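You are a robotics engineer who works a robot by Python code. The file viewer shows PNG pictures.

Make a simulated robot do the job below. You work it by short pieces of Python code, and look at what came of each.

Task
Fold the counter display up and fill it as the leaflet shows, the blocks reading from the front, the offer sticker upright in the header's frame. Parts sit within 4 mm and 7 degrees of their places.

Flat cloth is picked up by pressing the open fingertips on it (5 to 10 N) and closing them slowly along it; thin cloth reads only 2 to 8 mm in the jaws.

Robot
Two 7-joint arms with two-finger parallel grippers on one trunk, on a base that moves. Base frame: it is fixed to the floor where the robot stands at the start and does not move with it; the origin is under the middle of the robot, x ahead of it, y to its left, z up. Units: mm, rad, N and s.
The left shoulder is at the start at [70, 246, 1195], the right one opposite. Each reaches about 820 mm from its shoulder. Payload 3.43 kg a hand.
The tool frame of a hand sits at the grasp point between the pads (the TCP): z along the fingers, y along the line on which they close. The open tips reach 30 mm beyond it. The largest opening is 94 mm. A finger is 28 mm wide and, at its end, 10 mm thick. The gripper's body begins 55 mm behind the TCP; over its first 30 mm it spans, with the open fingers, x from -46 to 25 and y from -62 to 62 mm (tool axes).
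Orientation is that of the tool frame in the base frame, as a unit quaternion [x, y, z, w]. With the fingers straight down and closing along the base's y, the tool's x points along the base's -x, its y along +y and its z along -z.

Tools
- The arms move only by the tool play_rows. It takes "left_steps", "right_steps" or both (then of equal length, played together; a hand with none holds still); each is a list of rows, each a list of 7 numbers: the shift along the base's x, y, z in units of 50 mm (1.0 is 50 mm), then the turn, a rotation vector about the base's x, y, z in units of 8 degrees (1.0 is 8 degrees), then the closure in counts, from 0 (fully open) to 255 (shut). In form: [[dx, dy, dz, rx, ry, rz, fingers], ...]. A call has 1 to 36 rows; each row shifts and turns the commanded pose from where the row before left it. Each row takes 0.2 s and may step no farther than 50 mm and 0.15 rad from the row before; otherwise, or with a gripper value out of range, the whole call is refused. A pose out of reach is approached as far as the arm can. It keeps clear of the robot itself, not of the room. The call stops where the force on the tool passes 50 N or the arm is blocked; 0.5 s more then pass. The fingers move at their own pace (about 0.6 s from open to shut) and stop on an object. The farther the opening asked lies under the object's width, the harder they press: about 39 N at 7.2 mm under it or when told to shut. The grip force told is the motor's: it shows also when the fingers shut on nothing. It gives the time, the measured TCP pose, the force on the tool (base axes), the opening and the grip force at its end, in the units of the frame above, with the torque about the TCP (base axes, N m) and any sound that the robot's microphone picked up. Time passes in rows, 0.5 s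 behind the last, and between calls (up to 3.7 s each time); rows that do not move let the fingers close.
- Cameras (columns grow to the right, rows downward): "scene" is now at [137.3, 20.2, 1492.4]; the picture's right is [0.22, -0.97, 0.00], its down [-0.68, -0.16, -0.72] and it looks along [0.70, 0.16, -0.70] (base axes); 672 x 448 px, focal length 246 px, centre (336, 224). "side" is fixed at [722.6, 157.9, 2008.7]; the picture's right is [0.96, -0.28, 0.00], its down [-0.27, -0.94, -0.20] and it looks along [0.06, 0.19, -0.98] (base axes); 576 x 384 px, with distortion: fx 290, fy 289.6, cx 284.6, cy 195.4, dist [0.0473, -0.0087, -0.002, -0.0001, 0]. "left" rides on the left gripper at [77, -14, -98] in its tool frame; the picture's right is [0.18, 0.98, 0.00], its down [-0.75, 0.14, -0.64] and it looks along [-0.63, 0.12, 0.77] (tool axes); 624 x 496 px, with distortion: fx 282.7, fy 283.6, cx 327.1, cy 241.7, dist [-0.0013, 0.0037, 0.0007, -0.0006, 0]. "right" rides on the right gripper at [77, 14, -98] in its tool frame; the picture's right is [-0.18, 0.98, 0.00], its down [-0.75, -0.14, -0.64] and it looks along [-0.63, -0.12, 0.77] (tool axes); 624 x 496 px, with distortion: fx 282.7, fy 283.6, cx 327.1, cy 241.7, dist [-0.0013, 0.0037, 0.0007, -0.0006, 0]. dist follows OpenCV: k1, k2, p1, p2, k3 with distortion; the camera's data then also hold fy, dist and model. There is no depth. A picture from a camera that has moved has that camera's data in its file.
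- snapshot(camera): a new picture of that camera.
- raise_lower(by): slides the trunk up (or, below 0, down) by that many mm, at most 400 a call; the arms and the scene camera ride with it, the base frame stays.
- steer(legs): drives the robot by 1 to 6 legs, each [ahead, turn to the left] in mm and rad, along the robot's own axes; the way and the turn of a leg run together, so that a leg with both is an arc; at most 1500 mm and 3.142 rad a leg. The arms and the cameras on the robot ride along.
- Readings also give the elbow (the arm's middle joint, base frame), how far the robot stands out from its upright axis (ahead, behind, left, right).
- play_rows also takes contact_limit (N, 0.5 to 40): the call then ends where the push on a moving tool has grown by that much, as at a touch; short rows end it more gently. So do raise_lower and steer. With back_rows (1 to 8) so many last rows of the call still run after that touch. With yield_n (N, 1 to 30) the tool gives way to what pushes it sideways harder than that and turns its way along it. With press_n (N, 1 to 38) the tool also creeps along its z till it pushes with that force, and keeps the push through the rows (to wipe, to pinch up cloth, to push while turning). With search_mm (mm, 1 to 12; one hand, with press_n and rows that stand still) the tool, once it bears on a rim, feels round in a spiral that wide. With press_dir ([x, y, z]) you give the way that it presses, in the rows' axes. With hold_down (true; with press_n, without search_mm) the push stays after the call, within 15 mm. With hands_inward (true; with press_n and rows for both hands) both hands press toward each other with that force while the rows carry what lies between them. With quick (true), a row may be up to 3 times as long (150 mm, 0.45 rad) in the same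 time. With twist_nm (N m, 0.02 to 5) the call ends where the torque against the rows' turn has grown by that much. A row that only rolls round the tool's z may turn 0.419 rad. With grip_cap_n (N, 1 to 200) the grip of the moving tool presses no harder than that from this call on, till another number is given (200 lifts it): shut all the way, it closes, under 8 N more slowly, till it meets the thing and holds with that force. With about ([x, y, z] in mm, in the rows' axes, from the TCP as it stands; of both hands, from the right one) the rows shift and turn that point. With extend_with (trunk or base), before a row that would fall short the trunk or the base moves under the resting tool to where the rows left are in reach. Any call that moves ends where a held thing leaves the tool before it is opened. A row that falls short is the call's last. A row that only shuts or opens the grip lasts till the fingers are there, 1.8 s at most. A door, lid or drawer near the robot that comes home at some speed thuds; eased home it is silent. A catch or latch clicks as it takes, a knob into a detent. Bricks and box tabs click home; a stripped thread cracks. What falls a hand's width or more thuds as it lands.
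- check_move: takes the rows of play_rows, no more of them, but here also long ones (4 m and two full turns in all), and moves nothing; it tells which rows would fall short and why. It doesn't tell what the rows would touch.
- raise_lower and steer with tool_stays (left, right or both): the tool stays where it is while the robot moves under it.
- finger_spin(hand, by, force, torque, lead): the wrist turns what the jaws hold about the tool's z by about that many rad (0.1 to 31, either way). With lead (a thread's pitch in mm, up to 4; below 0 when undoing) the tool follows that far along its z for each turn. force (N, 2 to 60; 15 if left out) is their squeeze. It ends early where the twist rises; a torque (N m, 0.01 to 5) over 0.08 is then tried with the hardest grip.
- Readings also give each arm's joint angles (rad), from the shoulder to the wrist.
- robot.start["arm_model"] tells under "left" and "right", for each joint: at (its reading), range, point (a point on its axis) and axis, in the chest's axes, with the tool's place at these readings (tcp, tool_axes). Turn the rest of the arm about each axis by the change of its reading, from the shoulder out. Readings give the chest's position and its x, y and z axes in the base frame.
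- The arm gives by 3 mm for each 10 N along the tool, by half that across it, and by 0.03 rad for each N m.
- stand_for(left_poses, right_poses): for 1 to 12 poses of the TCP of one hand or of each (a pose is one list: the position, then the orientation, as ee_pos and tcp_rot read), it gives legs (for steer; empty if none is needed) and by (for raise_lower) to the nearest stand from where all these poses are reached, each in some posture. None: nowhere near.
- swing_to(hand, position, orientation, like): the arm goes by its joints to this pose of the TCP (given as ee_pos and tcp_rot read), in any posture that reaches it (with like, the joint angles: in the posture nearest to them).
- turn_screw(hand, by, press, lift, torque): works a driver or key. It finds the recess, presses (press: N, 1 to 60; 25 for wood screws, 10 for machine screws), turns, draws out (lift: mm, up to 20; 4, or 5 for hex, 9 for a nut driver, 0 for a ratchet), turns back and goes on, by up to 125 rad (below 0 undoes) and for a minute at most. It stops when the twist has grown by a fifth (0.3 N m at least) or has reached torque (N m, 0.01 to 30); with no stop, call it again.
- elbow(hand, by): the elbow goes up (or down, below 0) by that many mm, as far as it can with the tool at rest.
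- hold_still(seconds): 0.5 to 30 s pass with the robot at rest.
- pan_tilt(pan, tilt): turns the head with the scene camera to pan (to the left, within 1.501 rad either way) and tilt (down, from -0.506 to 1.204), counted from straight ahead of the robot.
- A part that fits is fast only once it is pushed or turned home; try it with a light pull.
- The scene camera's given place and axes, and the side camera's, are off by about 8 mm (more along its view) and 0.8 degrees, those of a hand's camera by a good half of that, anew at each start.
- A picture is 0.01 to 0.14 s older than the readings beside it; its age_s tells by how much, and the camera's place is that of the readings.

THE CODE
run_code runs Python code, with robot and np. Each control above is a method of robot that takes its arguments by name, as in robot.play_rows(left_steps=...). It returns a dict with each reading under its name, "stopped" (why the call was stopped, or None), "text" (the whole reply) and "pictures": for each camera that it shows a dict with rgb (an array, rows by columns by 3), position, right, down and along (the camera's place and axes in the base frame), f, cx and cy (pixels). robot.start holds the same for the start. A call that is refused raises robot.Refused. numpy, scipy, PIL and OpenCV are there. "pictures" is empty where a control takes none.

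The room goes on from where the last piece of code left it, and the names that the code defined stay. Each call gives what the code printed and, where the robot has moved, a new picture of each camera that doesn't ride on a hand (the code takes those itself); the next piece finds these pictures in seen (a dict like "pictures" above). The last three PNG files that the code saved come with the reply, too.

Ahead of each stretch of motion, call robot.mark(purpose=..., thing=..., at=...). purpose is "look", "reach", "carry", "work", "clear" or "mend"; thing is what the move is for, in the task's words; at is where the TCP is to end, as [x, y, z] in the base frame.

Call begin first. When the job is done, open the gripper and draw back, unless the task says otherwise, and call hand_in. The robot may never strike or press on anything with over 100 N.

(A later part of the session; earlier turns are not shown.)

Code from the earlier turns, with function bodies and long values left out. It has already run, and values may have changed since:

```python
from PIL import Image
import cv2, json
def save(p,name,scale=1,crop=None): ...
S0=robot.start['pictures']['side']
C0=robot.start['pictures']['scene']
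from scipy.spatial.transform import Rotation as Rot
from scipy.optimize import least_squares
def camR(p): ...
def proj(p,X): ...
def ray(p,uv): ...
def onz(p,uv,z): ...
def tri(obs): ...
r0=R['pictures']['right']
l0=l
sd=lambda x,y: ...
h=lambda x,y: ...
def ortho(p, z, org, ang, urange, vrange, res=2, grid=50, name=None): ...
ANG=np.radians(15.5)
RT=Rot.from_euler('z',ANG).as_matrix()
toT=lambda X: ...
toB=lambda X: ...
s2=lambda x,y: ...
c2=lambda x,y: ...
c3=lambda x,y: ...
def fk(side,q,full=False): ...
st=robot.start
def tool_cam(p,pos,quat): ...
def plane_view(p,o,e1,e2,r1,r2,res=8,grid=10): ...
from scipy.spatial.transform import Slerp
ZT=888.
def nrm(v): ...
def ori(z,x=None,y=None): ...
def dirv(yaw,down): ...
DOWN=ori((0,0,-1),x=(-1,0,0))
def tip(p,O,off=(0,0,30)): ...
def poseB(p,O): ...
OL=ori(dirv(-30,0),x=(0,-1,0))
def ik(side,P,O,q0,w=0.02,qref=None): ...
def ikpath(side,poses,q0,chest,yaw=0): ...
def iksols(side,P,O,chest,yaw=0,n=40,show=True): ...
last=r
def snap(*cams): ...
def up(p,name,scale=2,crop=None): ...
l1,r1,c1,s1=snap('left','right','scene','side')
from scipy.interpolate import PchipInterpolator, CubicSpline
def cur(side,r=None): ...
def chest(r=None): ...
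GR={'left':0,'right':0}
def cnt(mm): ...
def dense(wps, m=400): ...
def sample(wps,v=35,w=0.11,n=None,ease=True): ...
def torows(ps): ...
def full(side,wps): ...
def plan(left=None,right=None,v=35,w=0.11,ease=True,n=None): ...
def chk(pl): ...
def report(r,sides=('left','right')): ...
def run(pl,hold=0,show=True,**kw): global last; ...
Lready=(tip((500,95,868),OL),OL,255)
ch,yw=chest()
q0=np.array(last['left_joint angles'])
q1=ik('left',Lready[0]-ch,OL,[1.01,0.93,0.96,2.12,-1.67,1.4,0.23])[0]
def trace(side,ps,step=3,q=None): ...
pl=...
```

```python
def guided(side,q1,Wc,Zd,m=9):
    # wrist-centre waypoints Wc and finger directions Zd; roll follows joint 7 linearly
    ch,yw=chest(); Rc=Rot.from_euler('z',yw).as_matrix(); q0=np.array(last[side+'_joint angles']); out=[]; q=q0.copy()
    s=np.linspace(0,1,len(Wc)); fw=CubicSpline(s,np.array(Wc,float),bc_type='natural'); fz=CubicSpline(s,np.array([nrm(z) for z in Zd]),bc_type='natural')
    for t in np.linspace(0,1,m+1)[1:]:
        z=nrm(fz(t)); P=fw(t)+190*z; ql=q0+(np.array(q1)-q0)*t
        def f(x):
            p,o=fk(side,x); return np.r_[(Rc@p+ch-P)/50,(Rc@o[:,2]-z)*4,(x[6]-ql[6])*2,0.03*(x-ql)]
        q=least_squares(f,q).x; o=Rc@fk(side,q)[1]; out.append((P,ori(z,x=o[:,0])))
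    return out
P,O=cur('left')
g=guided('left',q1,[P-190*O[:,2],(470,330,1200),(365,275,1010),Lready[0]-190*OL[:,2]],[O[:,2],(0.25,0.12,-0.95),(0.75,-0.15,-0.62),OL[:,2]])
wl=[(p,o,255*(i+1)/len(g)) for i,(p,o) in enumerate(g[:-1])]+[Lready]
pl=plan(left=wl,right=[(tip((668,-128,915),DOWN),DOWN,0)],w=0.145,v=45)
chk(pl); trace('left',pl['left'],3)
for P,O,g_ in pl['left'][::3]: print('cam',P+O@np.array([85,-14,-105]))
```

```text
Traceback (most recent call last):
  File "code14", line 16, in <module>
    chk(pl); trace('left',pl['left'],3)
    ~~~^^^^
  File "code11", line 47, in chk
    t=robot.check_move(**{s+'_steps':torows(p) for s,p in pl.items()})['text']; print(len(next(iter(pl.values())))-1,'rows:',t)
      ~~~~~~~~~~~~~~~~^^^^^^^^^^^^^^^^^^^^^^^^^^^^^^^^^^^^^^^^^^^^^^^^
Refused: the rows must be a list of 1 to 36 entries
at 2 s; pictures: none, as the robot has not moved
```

```python
print(len(pl['left']))
for p,o in g: print(p,o[:,2].round(2).tolist(),o[:,0].round(2).tolist())
def chk(pl):
    n=len(next(iter(pl.values())))-1
    if n>36:
        idx=np.unique(np.round(np.linspace(0,n,37)).astype(int)); pl={s:[p[i] for i in idx] for s,p in pl.items()}
    t=robot.check_move(**{s+'_steps':torows(p) for s,p in pl.items()})['text']; print(n,'rows:',t)
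chk(pl); trace('left',pl['left'],4)
```

```text
39
[ 548.   369.5 1138.4] [0.06, 0.07, -1.0] [-0.91, 0.41, -0.02]
[ 529.8  366.1 1077.5] [0.13, 0.12, -0.98] [-0.65, 0.76, 0.0]
[ 518.   353.  1017.6] [0.25, 0.12, -0.96] [-0.23, 0.97, 0.06]
[514.4 326.4 962.9] [0.43, 0.07, -0.9] [0.3, 0.93, 0.21]
[513.5 289.  920. ] [0.62, -0.03, -0.79] [0.71, 0.46, 0.54]
[509.7 246.1 890.4] [0.76, -0.15, -0.63] [0.55, -0.36, 0.75]
[503.3 200.8 873. ] [0.85, -0.27, -0.45] [0.03, -0.82, 0.57]
[492.8 154.1 867.2] [0.89, -0.4, -0.23] [-0.33, -0.9, 0.28]
[474. 110. 868.] [0.87, -0.5, 0.0] [-0.5, -0.87, 0.0]
38 rows: left hand would fall short: row 15, 16, 17, 18, 19, 20, 21, 22, 23, 24, 25, 26, 27 (row 15: joint 4 at its end (1 is at the shoulder); short by 4.0 mm and 0.052 rad; another posture of the arm reaches the last pose; with extend_with the robot looks for a place from which the rows are in reach)
0 tip [ 569.   367.8 1170. ] wrist [ 568.6  367.9 1390. ] elbow [ 279.3  494.6 1275.9] [2.46, 1.25, 1.09, 1.77, 0.98, 2.42, 2.72] 0.0
4 tip [ 547.6  371.7 1101.3] wrist [ 533.5  355.  1320.3] elbow [ 249.1  511.2 1233.8] [2.44, 1.44, 1.03, 2.03, 0.89, 2.26, 2.43] 0.0
8 tip [ 529.7  366.5 1025.3] wrist [ 491.8  339.1 1240.3] elbow [ 212.8  518.1 1186.9] [2.36, 1.63, 0.94, 2.27, 0.75, 2.04, 2.05] 0.0
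12 tip [525.9 345.4 963. ] wrist [ 452.5  323.3 1169.2] elbow [ 177.5  515.4 1154.9] [2.24, 1.78, 0.84, 2.43, 0.61, 1.72, 1.72] 0.0
16 tip [528.8 315.6 920.2] wrist [ 420.5  305.4 1111.4] elbow [ 159.1  512.4 1147. ] [2.11, 1.84, 0.73, 2.51, 0.43, 1.38, 1.43] 0.6
20 tip [532.3 284.2 893.9] wrist [ 393.3  294.6 1064.1] elbow [ 148.7  508.9 1136.5] [2.11, 1.87, 0.51, 2.51, 0.22, 1.06, 1.12] 5.7
24 tip [533.1 255.8 877.7] wrist [ 372.4  282.4 1025.6] elbow [ 154.7  510.4 1139.2] [2.09, 1.83, 0.34, 2.51, -0.14, 0.87, 0.91] 1.9
28 tip [531.5 221.8 864.7] wrist [355.4 265.8 989. ] elbow [ 244.1  514.6 1185.2] [2.0, 1.46, 0.21, 2.48, -0.71, 0.95, 1.04] 0.0
32 tip [526.8 177.8 858.8] wrist [335.7 245.8 944. ] elbow [ 328.8  486.1 1178.4] [1.65, 1.14, 0.36, 2.39, -1.2, 1.29, 0.8] 0.0
36 tip [509.2 114.2 864.6] wrist [314.6 214.8 885.5] elbow [ 371.2  447.8 1120.5] [1.3, 0.92, 0.55, 2.22, -1.67, 1.63, 0.32] 0.0
38 tip [500.  95. 868.] wrist [309.5 205.  868. ] elbow [ 375.1  437.1 1101.5] [1.21, 0.87, 0.6, 2.17, -1.8, 1.7, 0.18] 0.0
at 2 s; pictures: scene, side
```

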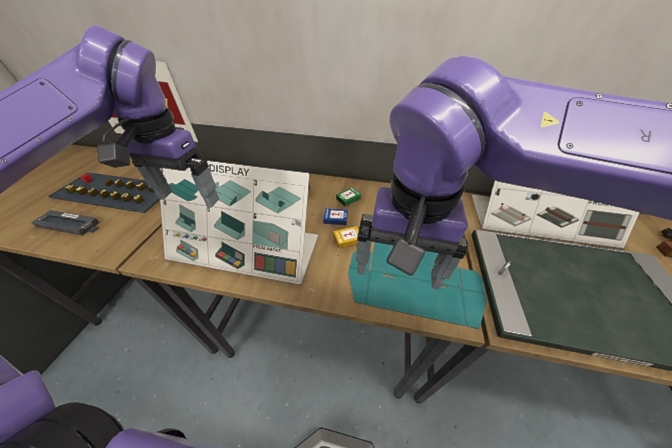

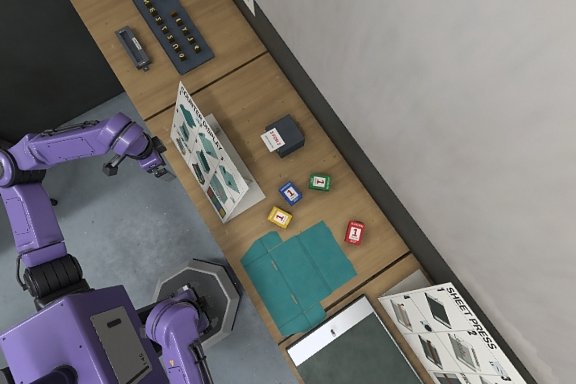

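```python
P,O=cur('left')
cands={}
for k,(Wc,Zd) in enumerate([([(495,375,1190),(385,335,985)],[(0.12,0.12,-0.98),(0.55,0.0,-0.83)]),
   ([(505,330,1190),(390,275,965)],[(0.1,0.12,-0.98),(0.5,0.05,-0.86)]),
   ([(510,290,1210),(400,170,1020)],[(0.15,0.1,-0.98),(0.6,0.0,-0.8)])]):
    g=guided('left',q1,[P-190*O[:,2],*Wc,Lready[0]-190*OL[:,2]],[O[:,2],*Zd,OL[:,2]])
    wl=[(p,o,255*(i+1)/len(g)) for i,(p,o) in enumerate(g[:-1])]+[Lready]
    pl=plan(left=wl,right=[(tip((668,-128,915),DOWN),DOWN,0)],w=0.145,v=45); cands[k]=pl
    chk(pl); trace('left',pl['left'],4)
```

```text
39 rows: every row is in reach
0 tip [ 569.   367.8 1170. ] wrist [ 568.6  367.9 1390. ] elbow [ 279.3  494.6 1275.9] [2.46, 1.25, 1.09, 1.77, 0.98, 2.42, 2.72] 0.0
4 tip [ 545.2  388.3 1084.4] wrist [ 540.1  373.5 1303.8] elbow [ 244.7  512.9 1226. ] [2.43, 1.47, 1.0, 2.0, 0.87, 2.26, 2.37] 0.0
8 tip [524.5 400.9 990.5] wrist [ 502.9  375.4 1207.9] elbow [ 200.8  517.9 1173.9] [2.32, 1.69, 0.9, 2.19, 0.72, 2.02, 1.94] 0.0
12 tip [512.8 396.6 908.8] wrist [ 461.2  370.7 1121. ] elbow [ 157.   511.3 1142.5] [2.17, 1.86, 0.78, 2.3, 0.59, 1.66, 1.58] 0.0
16 tip [506.8 379.3 851.3] wrist [ 425.9  359.7 1055. ] elbow [ 135.9  506.9 1138.6] [2.04, 1.91, 0.66, 2.34, 0.46, 1.29, 1.26] 0.0
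20 tip [505.8 355.2 816.1] wrist [ 398.9  346.5 1008.2] elbow [ 140.8  509.6 1148. ] [1.92, 1.86, 0.56, 2.34, 0.29, 0.99, 1.01] 0.0
24 tip [507.7 324.8 797.7] wrist [379.6 329.7 976.5] elbow [ 167.3  515.1 1159. ] [1.86, 1.75, 0.47, 2.33, 0.0, 0.8, 0.85] 0.0
28 tip [513.5 287.8 789.9] wrist [363.5 310.8 949.1] elbow [ 220.2  516.8 1172.2] [1.8, 1.55, 0.36, 2.31, -0.47, 0.77, 0.86] 0.0
32 tip [518.9 232.  798.7] wrist [343.8 281.3 922.4] elbow [ 291.7  501.4 1170.5] [1.6, 1.28, 0.41, 2.29, -1.01, 1.03, 0.77] 0.0
36 tip [517.8 149.9 834.3] wrist [322.9 237.5 886.6] elbow [ 346.9  467.8 1129.8] [1.31, 1.03, 0.56, 2.22, -1.52, 1.44, 0.43] 0.0
39 tip [500.  95. 868.] wrist [309.5 205.  868. ] elbow [ 361.4  445.8 1096.2] [1.15, 0.92, 0.67, 2.17, -1.81, 1.63, 0.19] 0.0
39 rows: every row is in reach
0 tip [ 569.   367.8 1170. ] wrist [ 568.6  367.9 1390. ] elbow [ 279.3  494.6 1275.9] [2.46, 1.25, 1.09, 1.77, 0.98, 2.42, 2.72] 0.0
4 tip [ 552.3  366.2 1098.5] wrist [ 549.4  354.5 1318.2] elbow [ 260.   507.5 1243. ] [2.41, 1.39, 1.03, 1.97, 0.95, 2.25, 2.42] 0.0
8 tip [ 534.6  361.1 1013.5] wrist [ 521.4  338.1 1231.9] elbow [ 237.2  515.5 1208.5] [2.32, 1.52, 0.92, 2.17, 0.86, 2.02, 2.06] 0.0
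12 tip [520.  350.4 931.1] wrist [ 486.1  321.3 1146.5] elbow [ 216.4  517.8 1183.8] [2.19, 1.61, 0.79, 2.31, 0.71, 1.74, 1.73] 0.0
16 tip [508.4 334.  860.8] wrist [ 449.4  305.3 1070.7] elbow [ 211.8  517.7 1176.4] [2.04, 1.62, 0.65, 2.37, 0.51, 1.43, 1.46] 0.0
20 tip [501.7 312.1 807.3] wrist [ 415.5  289.2 1008.4] elbow [ 238.5  515.3 1182.4] [1.9, 1.5, 0.52, 2.36, 0.23, 1.16, 1.3] 0.0
24 tip [500.7 284.1 774.1] wrist [388.7 274.  963.2] elbow [ 288.1  503.6 1186.6] [1.77, 1.31, 0.44, 2.32, -0.11, 1.04, 1.21] 0.0
28 tip [508.5 247.4 763.1] wrist [366.8 259.1 931. ] elbow [ 335.3  482.7 1179.5] [1.65, 1.12, 0.41, 2.28, -0.52, 1.09, 1.06] 0.0
32 tip [518.1 194.7 778.2] wrist [343.9 241.  904.3] elbow [ 372.4  456.5 1160.2] [1.53, 0.95, 0.41, 2.24, -0.97, 1.31, 0.8] 0.0
36 tip [516.9 129.8 829. ] wrist [321.  217.7 876.7] elbow [ 385.5  436.5 1123.1] [1.34, 0.86, 0.5, 2.19, -1.51, 1.63, 0.41] 0.0
39 tip [500.  95. 868.] wrist [309.5 205.  868. ] elbow [ 382.4  432.  1104.4] [1.24, 0.84, 0.57, 2.17, -1.8, 1.74, 0.17] 0.0
39 rows: every row is in reach
0 tip [ 569.   367.8 1170. ] wrist [ 568.6  367.9 1390. ] elbow [ 279.3  494.6 1275.9] [2.46, 1.25, 1.09, 1.77, 0.98, 2.42, 2.72] 0.0
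4 tip [ 558.5  356.9 1109.4] wrist [ 552.9  347.4 1329.2] elbow [ 266.6  504.5 1250.5] [2.4, 1.35, 1.05, 1.96, 0.99, 2.24, 2.45] 0.0
8 tip [ 548.3  336.3 1041.2] wrist [ 530.7  318.  1259.8] elbow [ 257.   510.2 1229.3] [2.32, 1.42, 0.98, 2.14, 0.96, 2.01, 2.14] 0.0
12 tip [542.  304.3 981.5] wrist [ 504.   281.4 1197. ] elbow [ 259.7  510.5 1220.6] [2.23, 1.42, 0.9, 2.3, 0.88, 1.76, 1.87] 0.0
16 tip [538.  263.4 930.8] wrist [ 473.1  241.1 1139.9] elbow [ 282.   504.2 1223.4] [2.12, 1.34, 0.8, 2.4, 0.72, 1.52, 1.67] 0.0
20 tip [534.3 219.7 886.8] wrist [ 440.7  202.7 1085.2] elbow [ 329.6  483.6 1231.8] [2.0, 1.15, 0.7, 2.45, 0.44, 1.35, 1.55] 0.0
24 tip [532.  176.8 848.8] wrist [ 405.4  173.3 1028.7] elbow [ 390.8  440.9 1231. ] [1.88, 0.89, 0.59, 2.44, 0.03, 1.32, 1.47] 0.0
28 tip [534.1 142.  827.2] wrist [374.4 164.5 976.8] elbow [ 438.7  386.2 1220.8] [1.79, 0.63, 0.47, 2.38, -0.42, 1.45, 1.33] 0.0
32 tip [533.1 114.5 833.9] wrist [346.8 172.7 935.2] elbow [ 468.4  329.4 1206.2] [1.71, 0.39, 0.32, 2.32, -0.88, 1.76, 1.03] 0.0
36 tip [517.9  99.  852.8] wrist [322.1 192.4 889.3] elbow [ 472.6  312.6 1164.3] [1.56, 0.32, 0.24, 2.22, -1.46, 2.18, 0.43] 0.0
39 tip [500.  95. 868.] wrist [309.5 205.  868. ] elbow [ 457.1  342.1 1136.6] [1.46, 0.43, 0.26, 2.17, -1.8, 2.26, 0.06] 0.0
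at 2 s; pictures: scene, side
```

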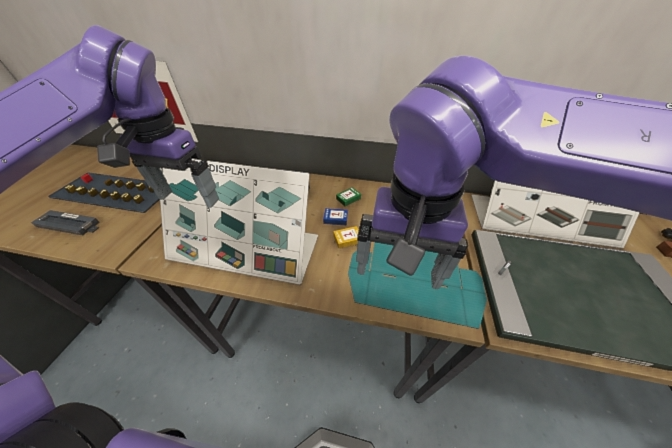

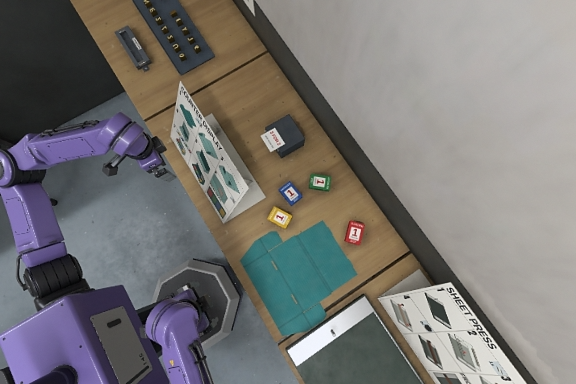

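```python
def boxpts(lo,hi,s=12):
    g=[np.linspace(a,b,max(2,int((b-a)/s)+2)) for a,b in zip(lo,hi)]
    X=np.stack(np.meshgrid(*g,indexing='ij'),-1).reshape(-1,3)
    return X[(np.isclose(X,lo)|np.isclose(X,hi)).any(1)]
def cyl(r,z0,z1): return np.array([[r*np.cos(a),r*np.sin(a),z] for a in np.linspace(0,6.28,18) for z in np.linspace(z0,z1,5)])
def handpts(side,opening):
    o=opening/2; sy=-1 if side=='left' else 1
    F=np.vstack([boxpts((-14,o,5),(14,o+10,30),7),boxpts((-14,-o-10,5),(14,-o,30),7),boxpts((-14,o,-55),(14,o+17,5),8),boxpts((-14,-o-17,-55),(14,-o,5),8)])
    B=np.vstack([boxpts((-46,-64,-85),(25,64,-55)),boxpts((-46,-60,-115),(35,60,-85)),cyl(42,-160,-115),cyl(55,-240,-160)])
    C=boxpts((60,sy*14-20,-130),(105,sy*14+20,-85))
    return F,B,C
def sdbox(X,lo,hi):
    d=np.maximum(np.array(lo)-X,X-np.array(hi)); return np.linalg.norm(np.maximum(d,0),axis=1)+np.minimum(d.max(1),0)
def env(X):
    Y=X.copy(); Y[:,0]+=0.021*X[:,1]
    e=nrm([150,0,272]); n=np.array([-e[2],0,e[0]]); Z=X-np.array([593,0,895]); Z=np.c_[Z@e,Z[:,1],Z@n]
    return dict(table=sdbox(Y,(543,-2000,ZT-30),(1200,2000,ZT)),board=sdbox(Z,(0,172,-6),(315,598,3)),foot=sdbox(X,(593,175,ZT),(792,598,ZT+8)),press=sdbox(X,(566,-800,ZT),(915,-312,ZT+28)),board2=sdbox(X,(930,-800,ZT),(1150,-300,ZT+300)))
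def clear(side,ps,extra=None,parts='FBC'):
    best={}
    for i,(P,O,g) in enumerate(ps):
        for nm,H in zip('FBC',handpts(side,94*(1-g/255))):
            if nm not in parts: continue
            X=P+H@O.T; E=env(X)
            if extra: E.update(extra(X))
            for k,d in E.items():
                if d.min()<best.get((nm,k),(60,))[0]: best[(nm,k)]=(round(float(d.min()),1),i)
    print(side,'clearance',best)
def guided(side,q1,Wc,Zd,m=9,pw=1):
    ch,yw=chest(); Rc=Rot.from_euler('z',yw).as_matrix(); q0=np.array(last[side+'_joint angles']); out=[]; q=q0.copy()
    s=np.linspace(0,1,len(Wc)); fw=CubicSpline(s,np.array(Wc,float),bc_type='natural'); fz=CubicSpline(s,np.array([nrm(z) for z in Zd]),bc_type='natural')
    for t in np.linspace(0,1,m+1)[1:]:
        z=nrm(fz(t)); P=fw(t)+190*z; ql=q0+(np.array(q1)-q0)*t; ql[6]=q0[6]+(q1[6]-q0[6])*(1-(1-t)**pw)
        def f(x):
            p,o=fk(side,x); return np.r_[(Rc@p+ch-P)/50,(Rc@o[:,2]-z)*4,(x[6]-ql[6])*2,0.03*(x-ql)]
        q=least_squares(f,q).x; o=Rc@fk(side,q)[1]; out.append((P,ori(z,x=o[:,0])))
    return out
P,O=cur('left')
for k,(Wc,Zd,pw) in enumerate([([(480,385,1210),(365,360,995)],[(0.1,0.0,-0.98),(0.55,-0.25,-0.8)],1.6),
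   ([(485,375,1230),(370,350,1000)],[(0.15,0.05,-0.98),(0.55,-0.15,-0.8)],2.0),
   ([(470,410,1200),(350,370,990)],[(0.1,-0.05,-0.98),(0.6,-0.3,-0.74)],1.3)]):
    g=guided('left',q1,[P-190*O[:,2],*Wc,Lready[0]-190*OL[:,2]],[O[:,2],*Zd,OL[:,2]],pw=pw)
    wl=[(p,o,255*(i+1)/len(g)) for i,(p,o) in enumerate(g[:-1])]+[Lready]
    pl=plan(left=wl,right=[(tip((668,-128,915),DOWN),DOWN,0)],w=0.147,v=45); cands[k]=pl
    chk(pl); clear('left',pl['left'])
clear('right',pl['right'])
```

```text
42 rows: every row is in reach
left clearance {('F', 'table'): (17.0, 16), ('B', 'table'): (46.3, 34)}
41 rows: every row is in reach
left clearance {('F', 'table'): (15.4, 19), ('B', 'table'): (45.0, 33)}
41 rows: every row is in reach
left clearance {('F', 'table'): (22.7, 13), ('B', 'table'): (54.1, 34)}
right clearance {('F', 'table'): (27.0, 41)}
at 2 s; pictures: scene, side
```

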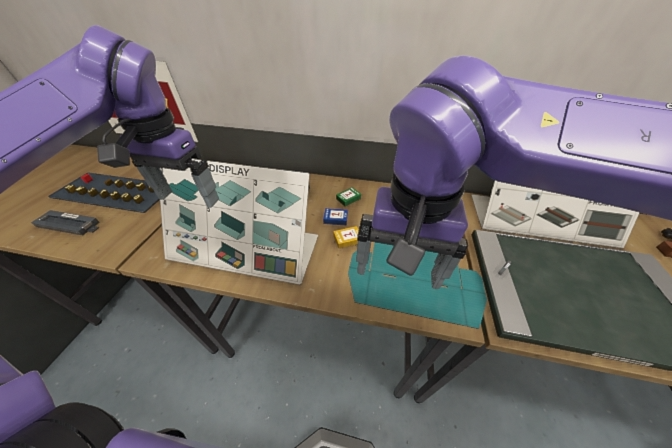

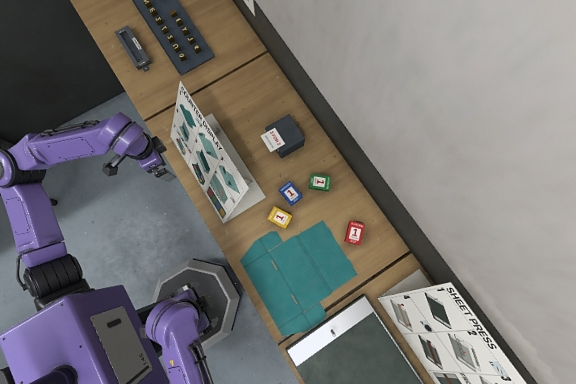

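```python
pl=cands[2]
pl['left']=[(P,O,min(255,i*30)) for i,(P,O,g_) in enumerate(pl['left'])]
clear('left',pl['left'])
def mark(purpose,thing,P): robot.mark(purpose=purpose,thing=thing,at=[float(x) for x in toB(P)])
mark('reach','counter display blank',pl['right'][-1][0])
run({s:p[:25] for s,p in pl.items()})
print('aim',pl['left'][24][0],pl['right'][24][0])
l2,r2=snap('left','right')
if not last['stopped']:
    run({s:p[24:] for s,p in pl.items()})
print('aim',pl['left'][-1][0],pl['right'][-1][0])
l3,r3=snap('left','right')
up(r2,'a.png'); up(r3,'b.png'); save(l3,'c.png',2)
```

```text
left clearance {('F', 'table'): (30.8, 39), ('B', 'table'): (54.1, 34)}
t 7.4 stopped: None
  left TCP [466.4 325.8 855.3] tip [484.1 317.3 832.6] z [0.591, -0.285, -0.755] x [0.773, -0.069, 0.631] F [-0.1  0.2 -1.2] M [-0.04, 0.01, 0.0] open 0.0 gf 30.3 q [1.84, 2.16, 0.63, 2.37, 0.83, 0.58, 0.04]
  right TCP [ 593.3  -91.2 1051.4] tip [ 593.3  -91.2 1021.4] z [-0.0, -0.002, -1.0] x [-1.0, 0.002, 0.0] F [0.7 0.3 0.7] M [-0.02, -0.05, 0.02] open 93.9 gf 0.0 q [1.98, 0.53, 1.24, 1.8, 1.39, 1.66, -2.46]
  >> left joints allow a turn about the tool's z of: [5.76, -3.316]
  >> right joints allow a turn about the tool's z of: [6.109, -0.524]
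aim [464.3 326.3 855.9] [ 592.7  -92.  1050.4]
t 11.7 stopped: None
  left TCP [475.  109.1 866.7] tip [501.   94.1 866.7] z [0.866, -0.501, -0.001] x [-0.501, -0.866, -0.003] F [ 0.6 -0.2 -0.3] M [0.02, -0.01, 0.01] open 0.0 gf 30.1 q [2.41, 2.56, -0.35, 2.16, 0.52, -0.35, -1.74]
  right TCP [ 667.9 -127.2  946.9] tip [ 667.9 -127.3  916.9] z [-0.0, -0.002, -1.0] x [-1.0, 0.002, 0.0] F [0.2 0.  0.9] M [-0.02, -0.04, 0.0] open 93.9 gf 0.1 q [1.77, 0.47, 1.14, 1.51, 1.35, 1.48, -2.61]
  >> left joints allow a turn about the tool's z of: [1.222, -5.236]
  >> right joints allow a turn about the tool's z of: [6.283, -0.349]
aim [474. 110. 868.] [ 668. -128.  945.]
at 12 s; pictures: scene, side, a.png, b.png, c.png
```

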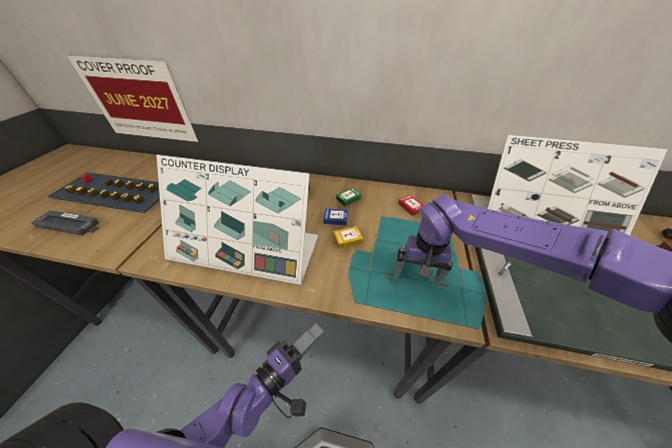

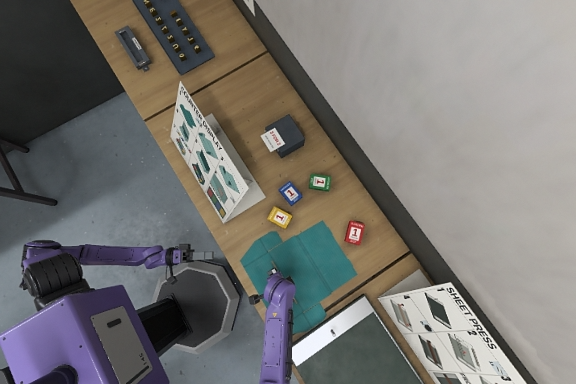

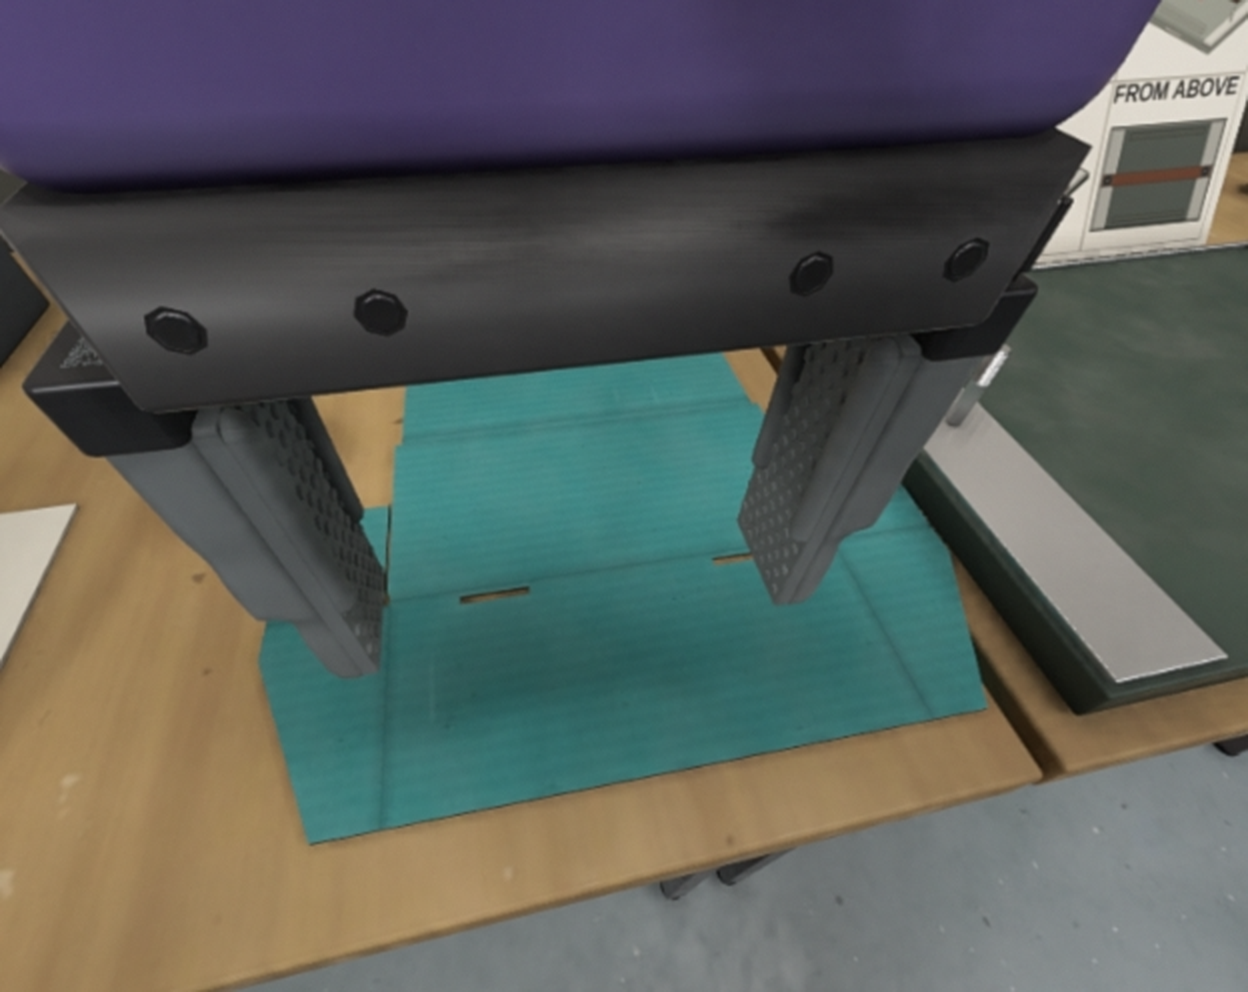

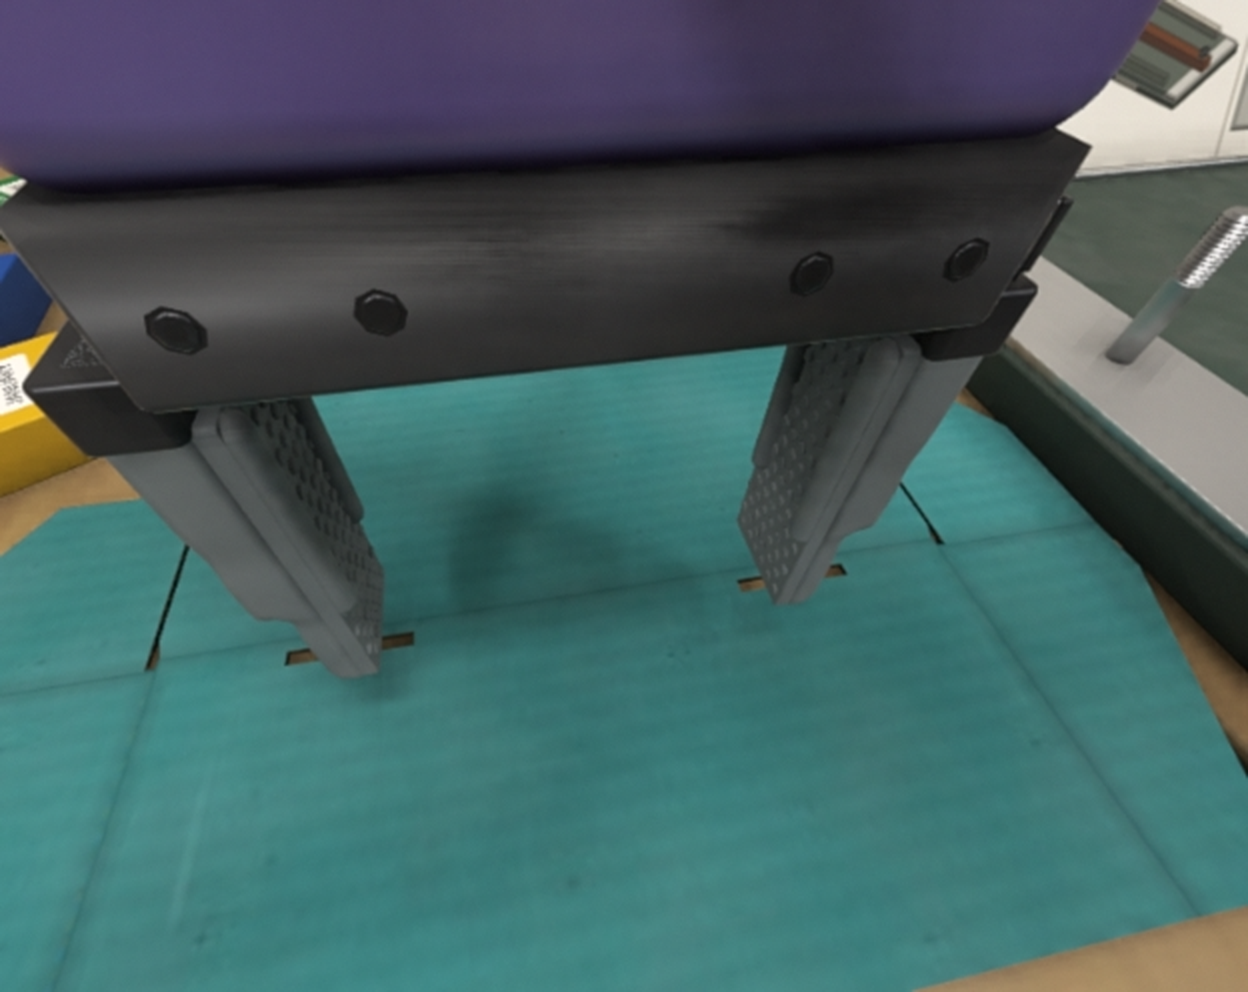

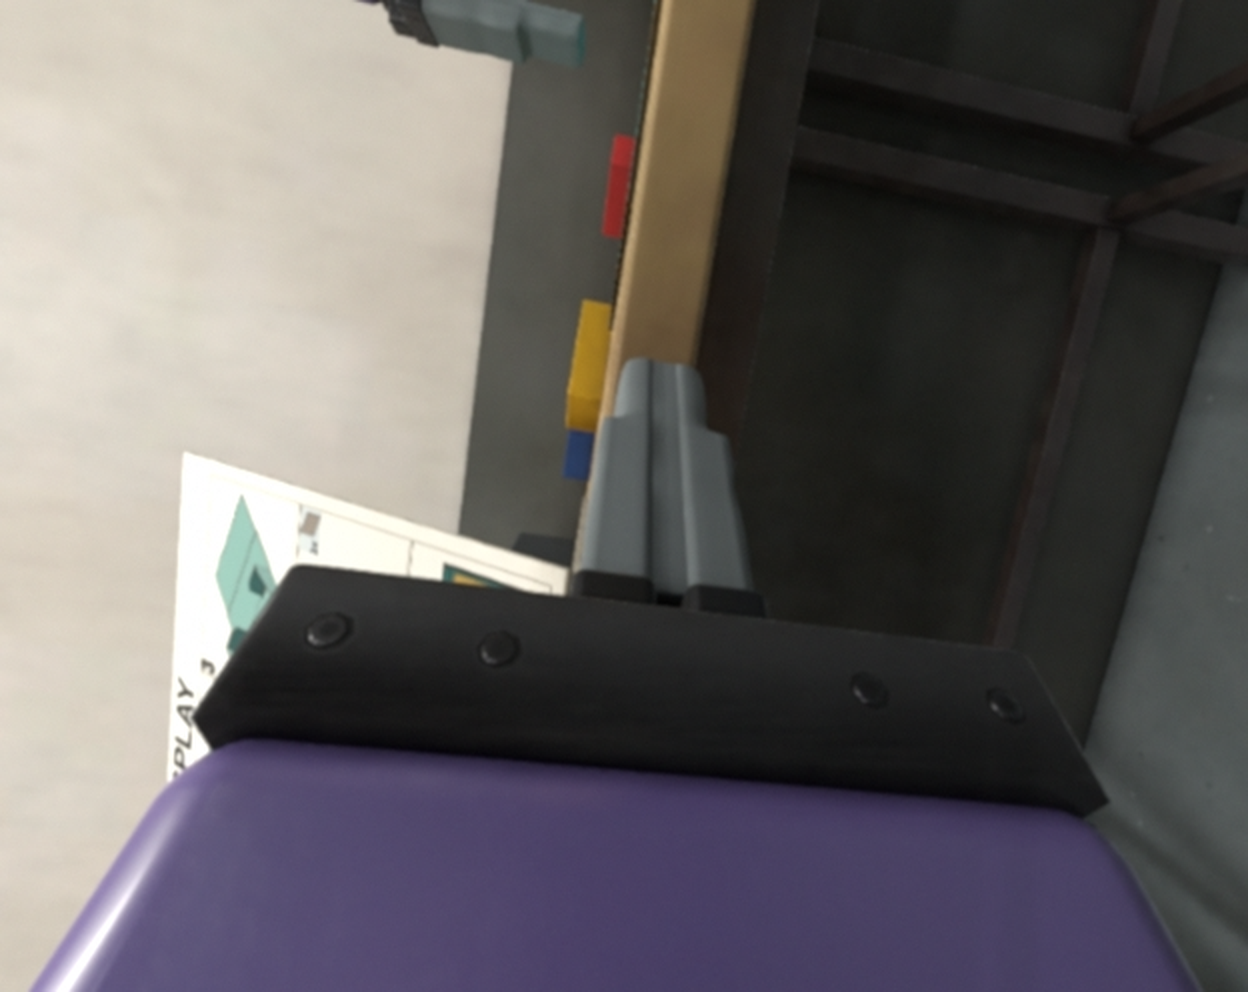

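```python
l0['state']=st; r0['state']=st; l0['name']='left'; r0['name']='right'; S0['name']='side'; C0['name']='scene'; S0['state']=st;C0['state']=st
for p in(l0,l1,l2,l3,r0,r1,r2,r3):
    s=p['name']; d=tool_cam(p,p['state'][s+'_ee_pos'],p['state'][s+'_tcp_rot']); print(s,d['position'],np.round(d['along'],3).tolist(),np.round(d['right'],3).tolist())
u2=lambda x,y:(624-x/2,496-y/2)
def zoom(p,pts,name,half=12,sc=10,rot=False,cols=6):
    tiles=[]
    for uv in pts:
        M=np.array([[1/sc,0,uv[0]-half-0.5+0.5/sc],[0,1/sc,uv[1]-half-0.5+0.5/sc]])
        t=cv2.warpAffine(p['rgb'],M,(2*half*sc,2*half*sc),flags=cv2.INTER_CUBIC|cv2.WARP_INVERSE_MAP)
        t=np.clip((t.astype(float)-t.min())*255/(float(t.max())-t.min()+1),0,255).astype(np.uint8)
        cv2.circle(t,(half*sc,half*sc),2,(255,0,255),-1); tiles.append(t)
    if name is None: return tiles
    sheet(tiles,name,cols)
def sheet(tiles,name,cols=6):
    while len(tiles)%cols: tiles.append(tiles[0]*0)
    Image.fromarray(np.vstack([np.hstack(tiles[i:i+cols]) for i in range(0,len(tiles),cols)])).save(name)
OB=[(r1,'A',u2(477,697)),(r1,'C1',u2(545,571)),(r1,'C2',u2(586,566)),(r1,'D1',u2(698,548)),(r1,'D2',u2(737,543)),(r1,'E',u2(855,632)),
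(r2,'A',u2(310,844)),(r2,'C1',u2(460,600)),(r2,'C2',u2(529,591)),(r2,'D1',u2(713,561)),(r2,'E',u2(987,708)),(r2,'H',u2(930,719)),
(r3,'C1',u2(286,659)),(r3,'C2',u2(413,639)),(r3,'D1',u2(739,585)),(r3,'D2',u2(845,570)),(r3,'H',u2(1200,917)),(r0,'E',h(619,498)),
(r0,'D1',h(750,537)),(r0,'D2',h(719,547)),(r1,'K',u2(430,546)),(r2,'K2',u2(259,660)),(r1,'K2',u2(431,608)),(r1,'FL',u2(490,395))]
FO={'right':[((14,47,30),u2(378,670)),((-14,47,30),u2(384,570)),((14,-47,30),u2(778,603)),((-14,-47,30),u2(738,520))]}
t=[]
for p,n,uv in OB: t+=zoom(p,[uv],None)
t+=zoom(r3,[x[1] for x in FO['right']],None)
sheet(t,'a.png')
```

```text
left [  78.5  -15.8 -100.7] [-0.632, 0.119, 0.766] [0.183, 0.983, -0.002]
left [ 77.3 -16.  -98.2] [-0.632, 0.116, 0.766] [0.181, 0.984, 0.001]
left [ 76.2 -12.  -99.6] [-0.63, 0.119, 0.768] [0.186, 0.983, 0.001]
left [ 76.9 -15.  -99.7] [-0.631, 0.118, 0.767] [0.185, 0.983, 0.001]
right [ 76.2  15.5 -96.8] [-0.631, -0.12, 0.767] [-0.186, 0.983, 0.001]
right [ 76.9  15.3 -97.5] [-0.629, -0.119, 0.768] [-0.184, 0.983, 0.001]
right [ 76.9  15.2 -97. ] [-0.63, -0.118, 0.768] [-0.185, 0.983, -0.001]
right [ 75.8  14.3 -96.4] [-0.63, -0.118, 0.767] [-0.186, 0.983, -0.002]
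at 12 s; pictures: a.png
```

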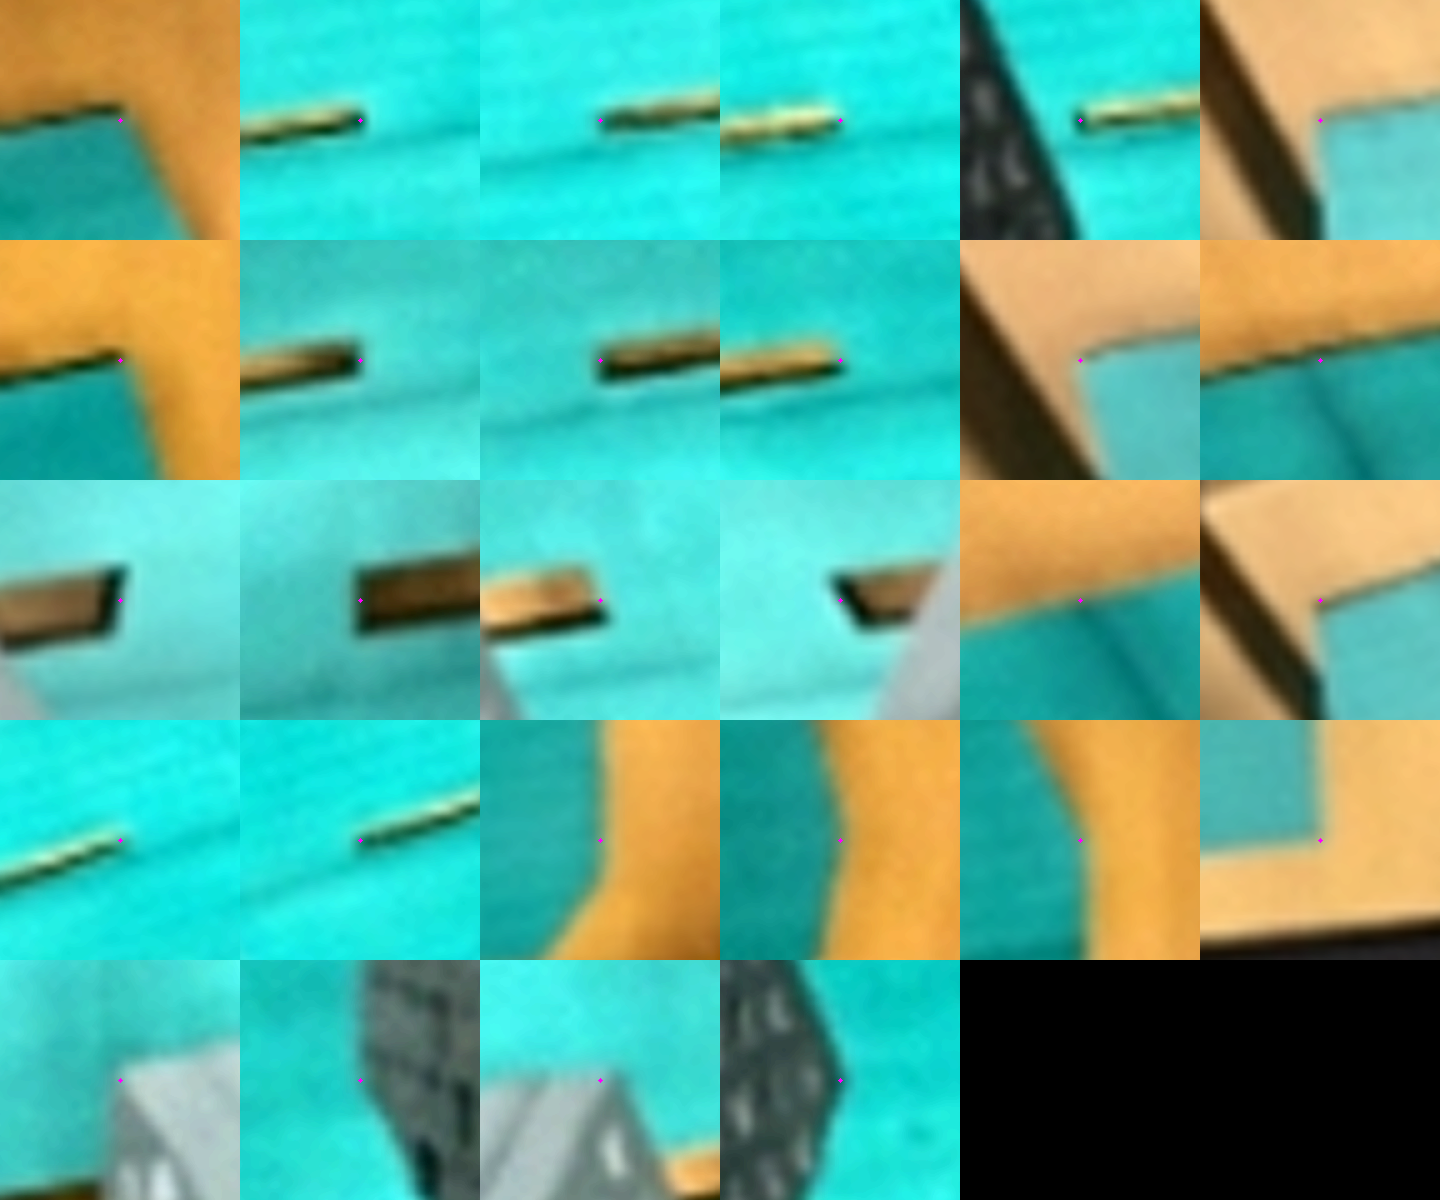

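```python
CAL={k:np.zeros(6) for k in('left','right','side','scene')}
def corr(p,d=None,e=None):
    d=CAL[p['name']] if d is None else d
    if e is not None: d=d+e
    M=camR(p); q=dict(p); q['position']=p['position']+M.T@d[:3]; M2=Rot.from_rotvec(d[3:]/1000).as_matrix().T@M
    q['right'],q['down'],q['along']=M2; return q
def T(p,e=None):
    q=corr(p,e=e)
    for k in('position','right','down','along'): q[k]=toT(q[k])
    return q
NOM={'right':dict(r0,position=np.array([77,14,-98.]),right=nrm([-0.185,0.983,0]),down=np.cross(nrm([-0.630,-0.1186,0.7675]),nrm([-0.185,0.983,0])),along=nrm([-0.630,-0.1186,0.7675])),
     'left':dict(l0,position=np.array([77,-14,-98.]),right=nrm([0.185,0.983,0]),down=np.cross(nrm([-0.630,0.1186,0.7675]),nrm([0.185,0.983,0])),along=nrm([-0.630,0.1186,0.7675]))}
FO['right']=[((14,47,30),u2(378,670)+np.array([0,-1.])),((-14,47,30),u2(384,570)),((14,-47,30),u2(778,603)+np.array([1.5,-1.2])),((-14,-47,30),u2(738,520))]
FO['left']=[((14,-47,30),h(472,328)),((14,47,30),h(836,398))]
OB=[o for o in OB if o[1]!='K']
OB+=[(S0,'A',sd(120,605)),(S0,'E',sd(373,1053)),(S0,'C1',sd(311,606)),(S0,'C2',sd(343,660)),(S0,'D1',sd(432,806)),(S0,'D2',sd(463,864)),(S0,'FL',sd(615,363)),
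     (l0,'A',h(350,279)),(l0,'C1',h(327,403)),(l0,'C2',h(286,406)),(l0,'D1',h(170,413)),(l0,'D2',h(131,416)),
     (C0,'A',c3(361,645)),(C0,'C1',c3(483,489)),(C0,'C2',c3(552,488)),(C0,'FL',c3(424,216))]
PZ={}
def BA(OB,PZ={},PP={},sig=0.6,show=True):
    names=sorted({o[1] for o in OB}); pics=[]; 
    for o in OB:
        if not any(o[0] is p for p in pics): pics.append(o[0])
    cams=['left','right','side','scene']; pi={id(p):i for i,p in enumerate(pics)}
    X0=[]
    for n in names:
        ob=[(corr(o[0]),o[2]) for o in OB if o[1]==n]
        X0.append(tri(ob)[0] if len(ob)>1 and np.ptp([o[0]['position'] for o in ob],axis=0).max()>30 else onz(ob[0][0],ob[0][1],ZT)[0])
    def un(x): return {c:x[6*i:6*i+6] for i,c in enumerate(cams)},x[24:24+6*len(pics)].reshape(-1,6),x[24+6*len(pics):].reshape(-1,3)
    def f(x,det=False):
        C,E,X=un(x); cp=[corr(p,C[p['name']],E[i]) for i,p in enumerate(pics)]
        ro=[(proj(cp[pi[id(p)]],X[names.index(n)])[0]-uv) for p,n,uv in OB]
        rf=[(proj(corr(NOM[s],C[s]),Pt)[0]-uv) for s in FO for Pt,uv in FO[s]]
        if det: return ro,rf
        res=[np.ravel(ro)/sig,np.ravel(rf)/1.0]
        for c in cams: res.append(C[c]/(np.array([4,4,5,7,7,7]) if c in('left','right') else np.array([7,7,10,12,12,12])))
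        for i,p in enumerate(pics): res.append(E[i]/(np.array([.8,.8,.8,1.5,1.5,1.5]) if p['name']!='side' else .05))
        res.append([(X[names.index(n)][2]-z)/.5 for n,z in PZ.items() if n in names])
        for n,(Pp,s_) in PP.items(): res.append((X[names.index(n)]-toB(Pp))/s_)
        return np.concatenate(res)
    x0=np.r_[np.concatenate([CAL[c] for c in cams]),np.zeros(6*len(pics)),np.ravel(X0)]
    s=least_squares(f,x0,loss='soft_l1',f_scale=2); C,E,X=un(s.x)
    for c in cams: CAL[c]=C[c].copy()
    if show:
        print('cost',s.cost,CAL); ro,rf=f(s.x,True)
        print([(o[0]['name'],o[1],r_.round(1).tolist()) for o,r_ in zip(OB,ro) if np.abs(r_).max()>1],'fing',np.round(rf,1).tolist())
        for n,x in zip(names,X): print(n,toT(x))
    return dict(zip(names,toT(X)))
PT=BA(OB)
```

```text
cost 18.025390380486066 {'left': array([-0.3, -2. , -2.9,  3.6,  5.2, -6.5]), 'right': array([ -2.4,  -1.9,   7.5,   3.2, -10.5,  -6.3]), 'side': array([-0.2,  1.8,  8.5, -1.9,  0.1,  1.3]), 'scene': array([  1.5,   4.9,   5.8, -13.4,   0.3,  -3.5])}
[] fing [[-0.5, -0.6], [-0.3, 0.3], [-0.1, -0.5], [1.1, 0.9], [-0.4, 1.1], [0.4, -1.2]]
A [581.2  22.  879.7]
C1 [682.5 -42.1 880.6]
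C2 [682.1 -78.5 880.6]
D1 [ 681.7 -181.2  881.8]
D2 [ 681.2 -217.7  881.3]
E [ 579.6 -280.6  881.4]
FL [927.5 -13.  882.2]
H [ 580.4 -252.5  881. ]
K2 [666.   55.3 880.5]
at 12 s; pictures: none, as the robot has not moved
```

```python
ZT=879.
print('edge',onz(T(r2),[u2(215,990),u2(600,892),u2(1040,777)],ZT),onz(T(r1),[u2(10,856),u2(400,771),u2(880,668)],ZT))
mark('reach','counter display blank',tip((667,-129,881),DOWN))
pl=plan(right=[(tip((666.5,-129,876),DOWN),DOWN,0)],v=6,ease=False)
run(pl,contact_limit=4)
r4=snap('right')
```

```text
edge [[ 541.    49.4  879. ]
 [ 543.5  -89.1  879. ]
 [ 548.7 -286.   879. ]] [[ 535.4  313.3  879. ]
 [ 541.1   77.4  879. ]
 [ 549.4 -286.1  879. ]]
t 13.9 stopped: stopped in row 7 (right hand): the force on the tool changed by as much as was asked; the commanded pose now lies on the row's line, as far along as the tool got
  left TCP [475.3 109.2 866.6] tip [501.2  94.1 866.5] z [0.865, -0.502, -0.003] x [-0.502, -0.865, -0.003] F [-1.5 -0.3 -0.5] M [0.03, 0.0, 0.02] open 0.0 gf 30.4 q [2.41, 2.56, -0.35, 2.16, 0.52, -0.35, -1.74]
  right TCP [ 667.7 -129.9  913.1] tip [ 667.6 -130.   883.1] z [-0.0, -0.002, -1.0] x [-1.0, 0.002, 0.0] F [1.  0.7 0.8] M [-0.02, 0.01, 0.01] open 93.9 gf 0.0 q [1.71, 0.46, 1.12, 1.49, 1.33, 1.42, -2.58]
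  >> right joints allow a turn about the tool's z of: [6.283, -0.349]
  >> stopped in row 7 (right hand): the force on the tool changed by as much as was asked; the commanded pose now lies on the row's line, as far along as the tool got
at 14 s; pictures: scene, side
```

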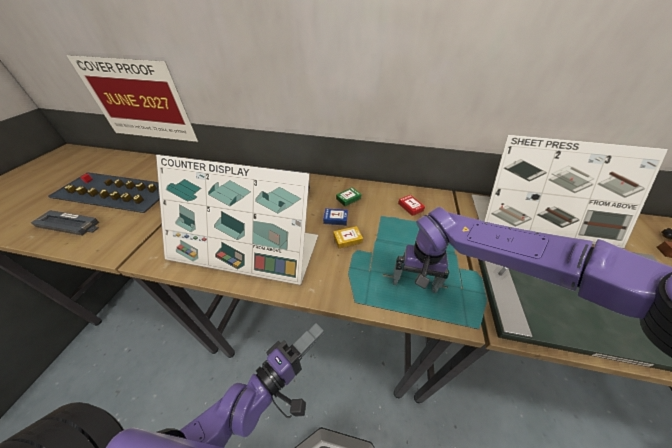

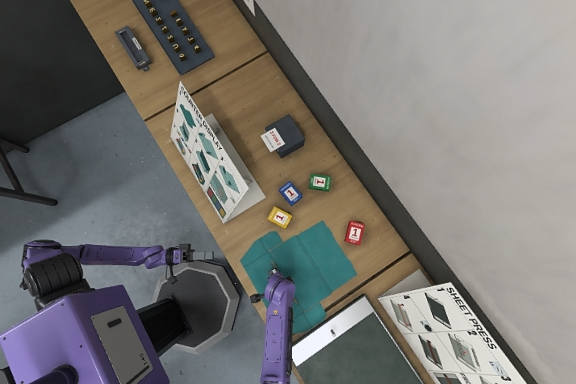

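```python
P,O=cur('right')
goal=P+np.array([-88,35,0])
mark('carry','counter display blank',goal)
pl=plan(right=[(goal,O,0)],v=12)
pl['right']=[pl['right'][0]]*3+pl['right']
run(pl,press_n=8,hold_down=True)
r5,l5,c5,s5=snap('right','left','scene','side')
a=ortho(T(s5),881,(0,0),0,(450,900),(-340,150),1.6); b=ortho(T(c5),881,(0,0),0,(450,900),(-340,150),1.6)
Image.fromarray(np.hstack([a,b])).save('a.png'); up(r5,'b.png',1.5); save(l5,'c.png',1.5)
```

```text
t 17.0 stopped: None
  left TCP [475.  109.1 866.7] tip [500.9  94.  866.6] z [0.864, -0.504, -0.004] x [-0.504, -0.864, -0.005] F [-0.3  0.3  0.8] M [-0.01, -0.02, 0.0] open 0.0 gf 30.1 q [2.41, 2.56, -0.35, 2.16, 0.52, -0.35, -1.74]
  right TCP [580.1 -94.2 913.2] tip [580.2 -94.2 883.2] z [0.004, -0.003, -1.0] x [-1.0, 0.002, -0.004] F [ 2.1 -0.7  8.3] M [-0.08, 0.0, 0.08] open 93.9 gf 0.0 q [1.75, 0.5, 1.12, 1.83, 1.24, 1.39, -2.26]
  >> right joints allow a turn about the tool's z of: [6.283, -0.698]
at 17 s; pictures: scene, side, a.png, b.png, c.png
```

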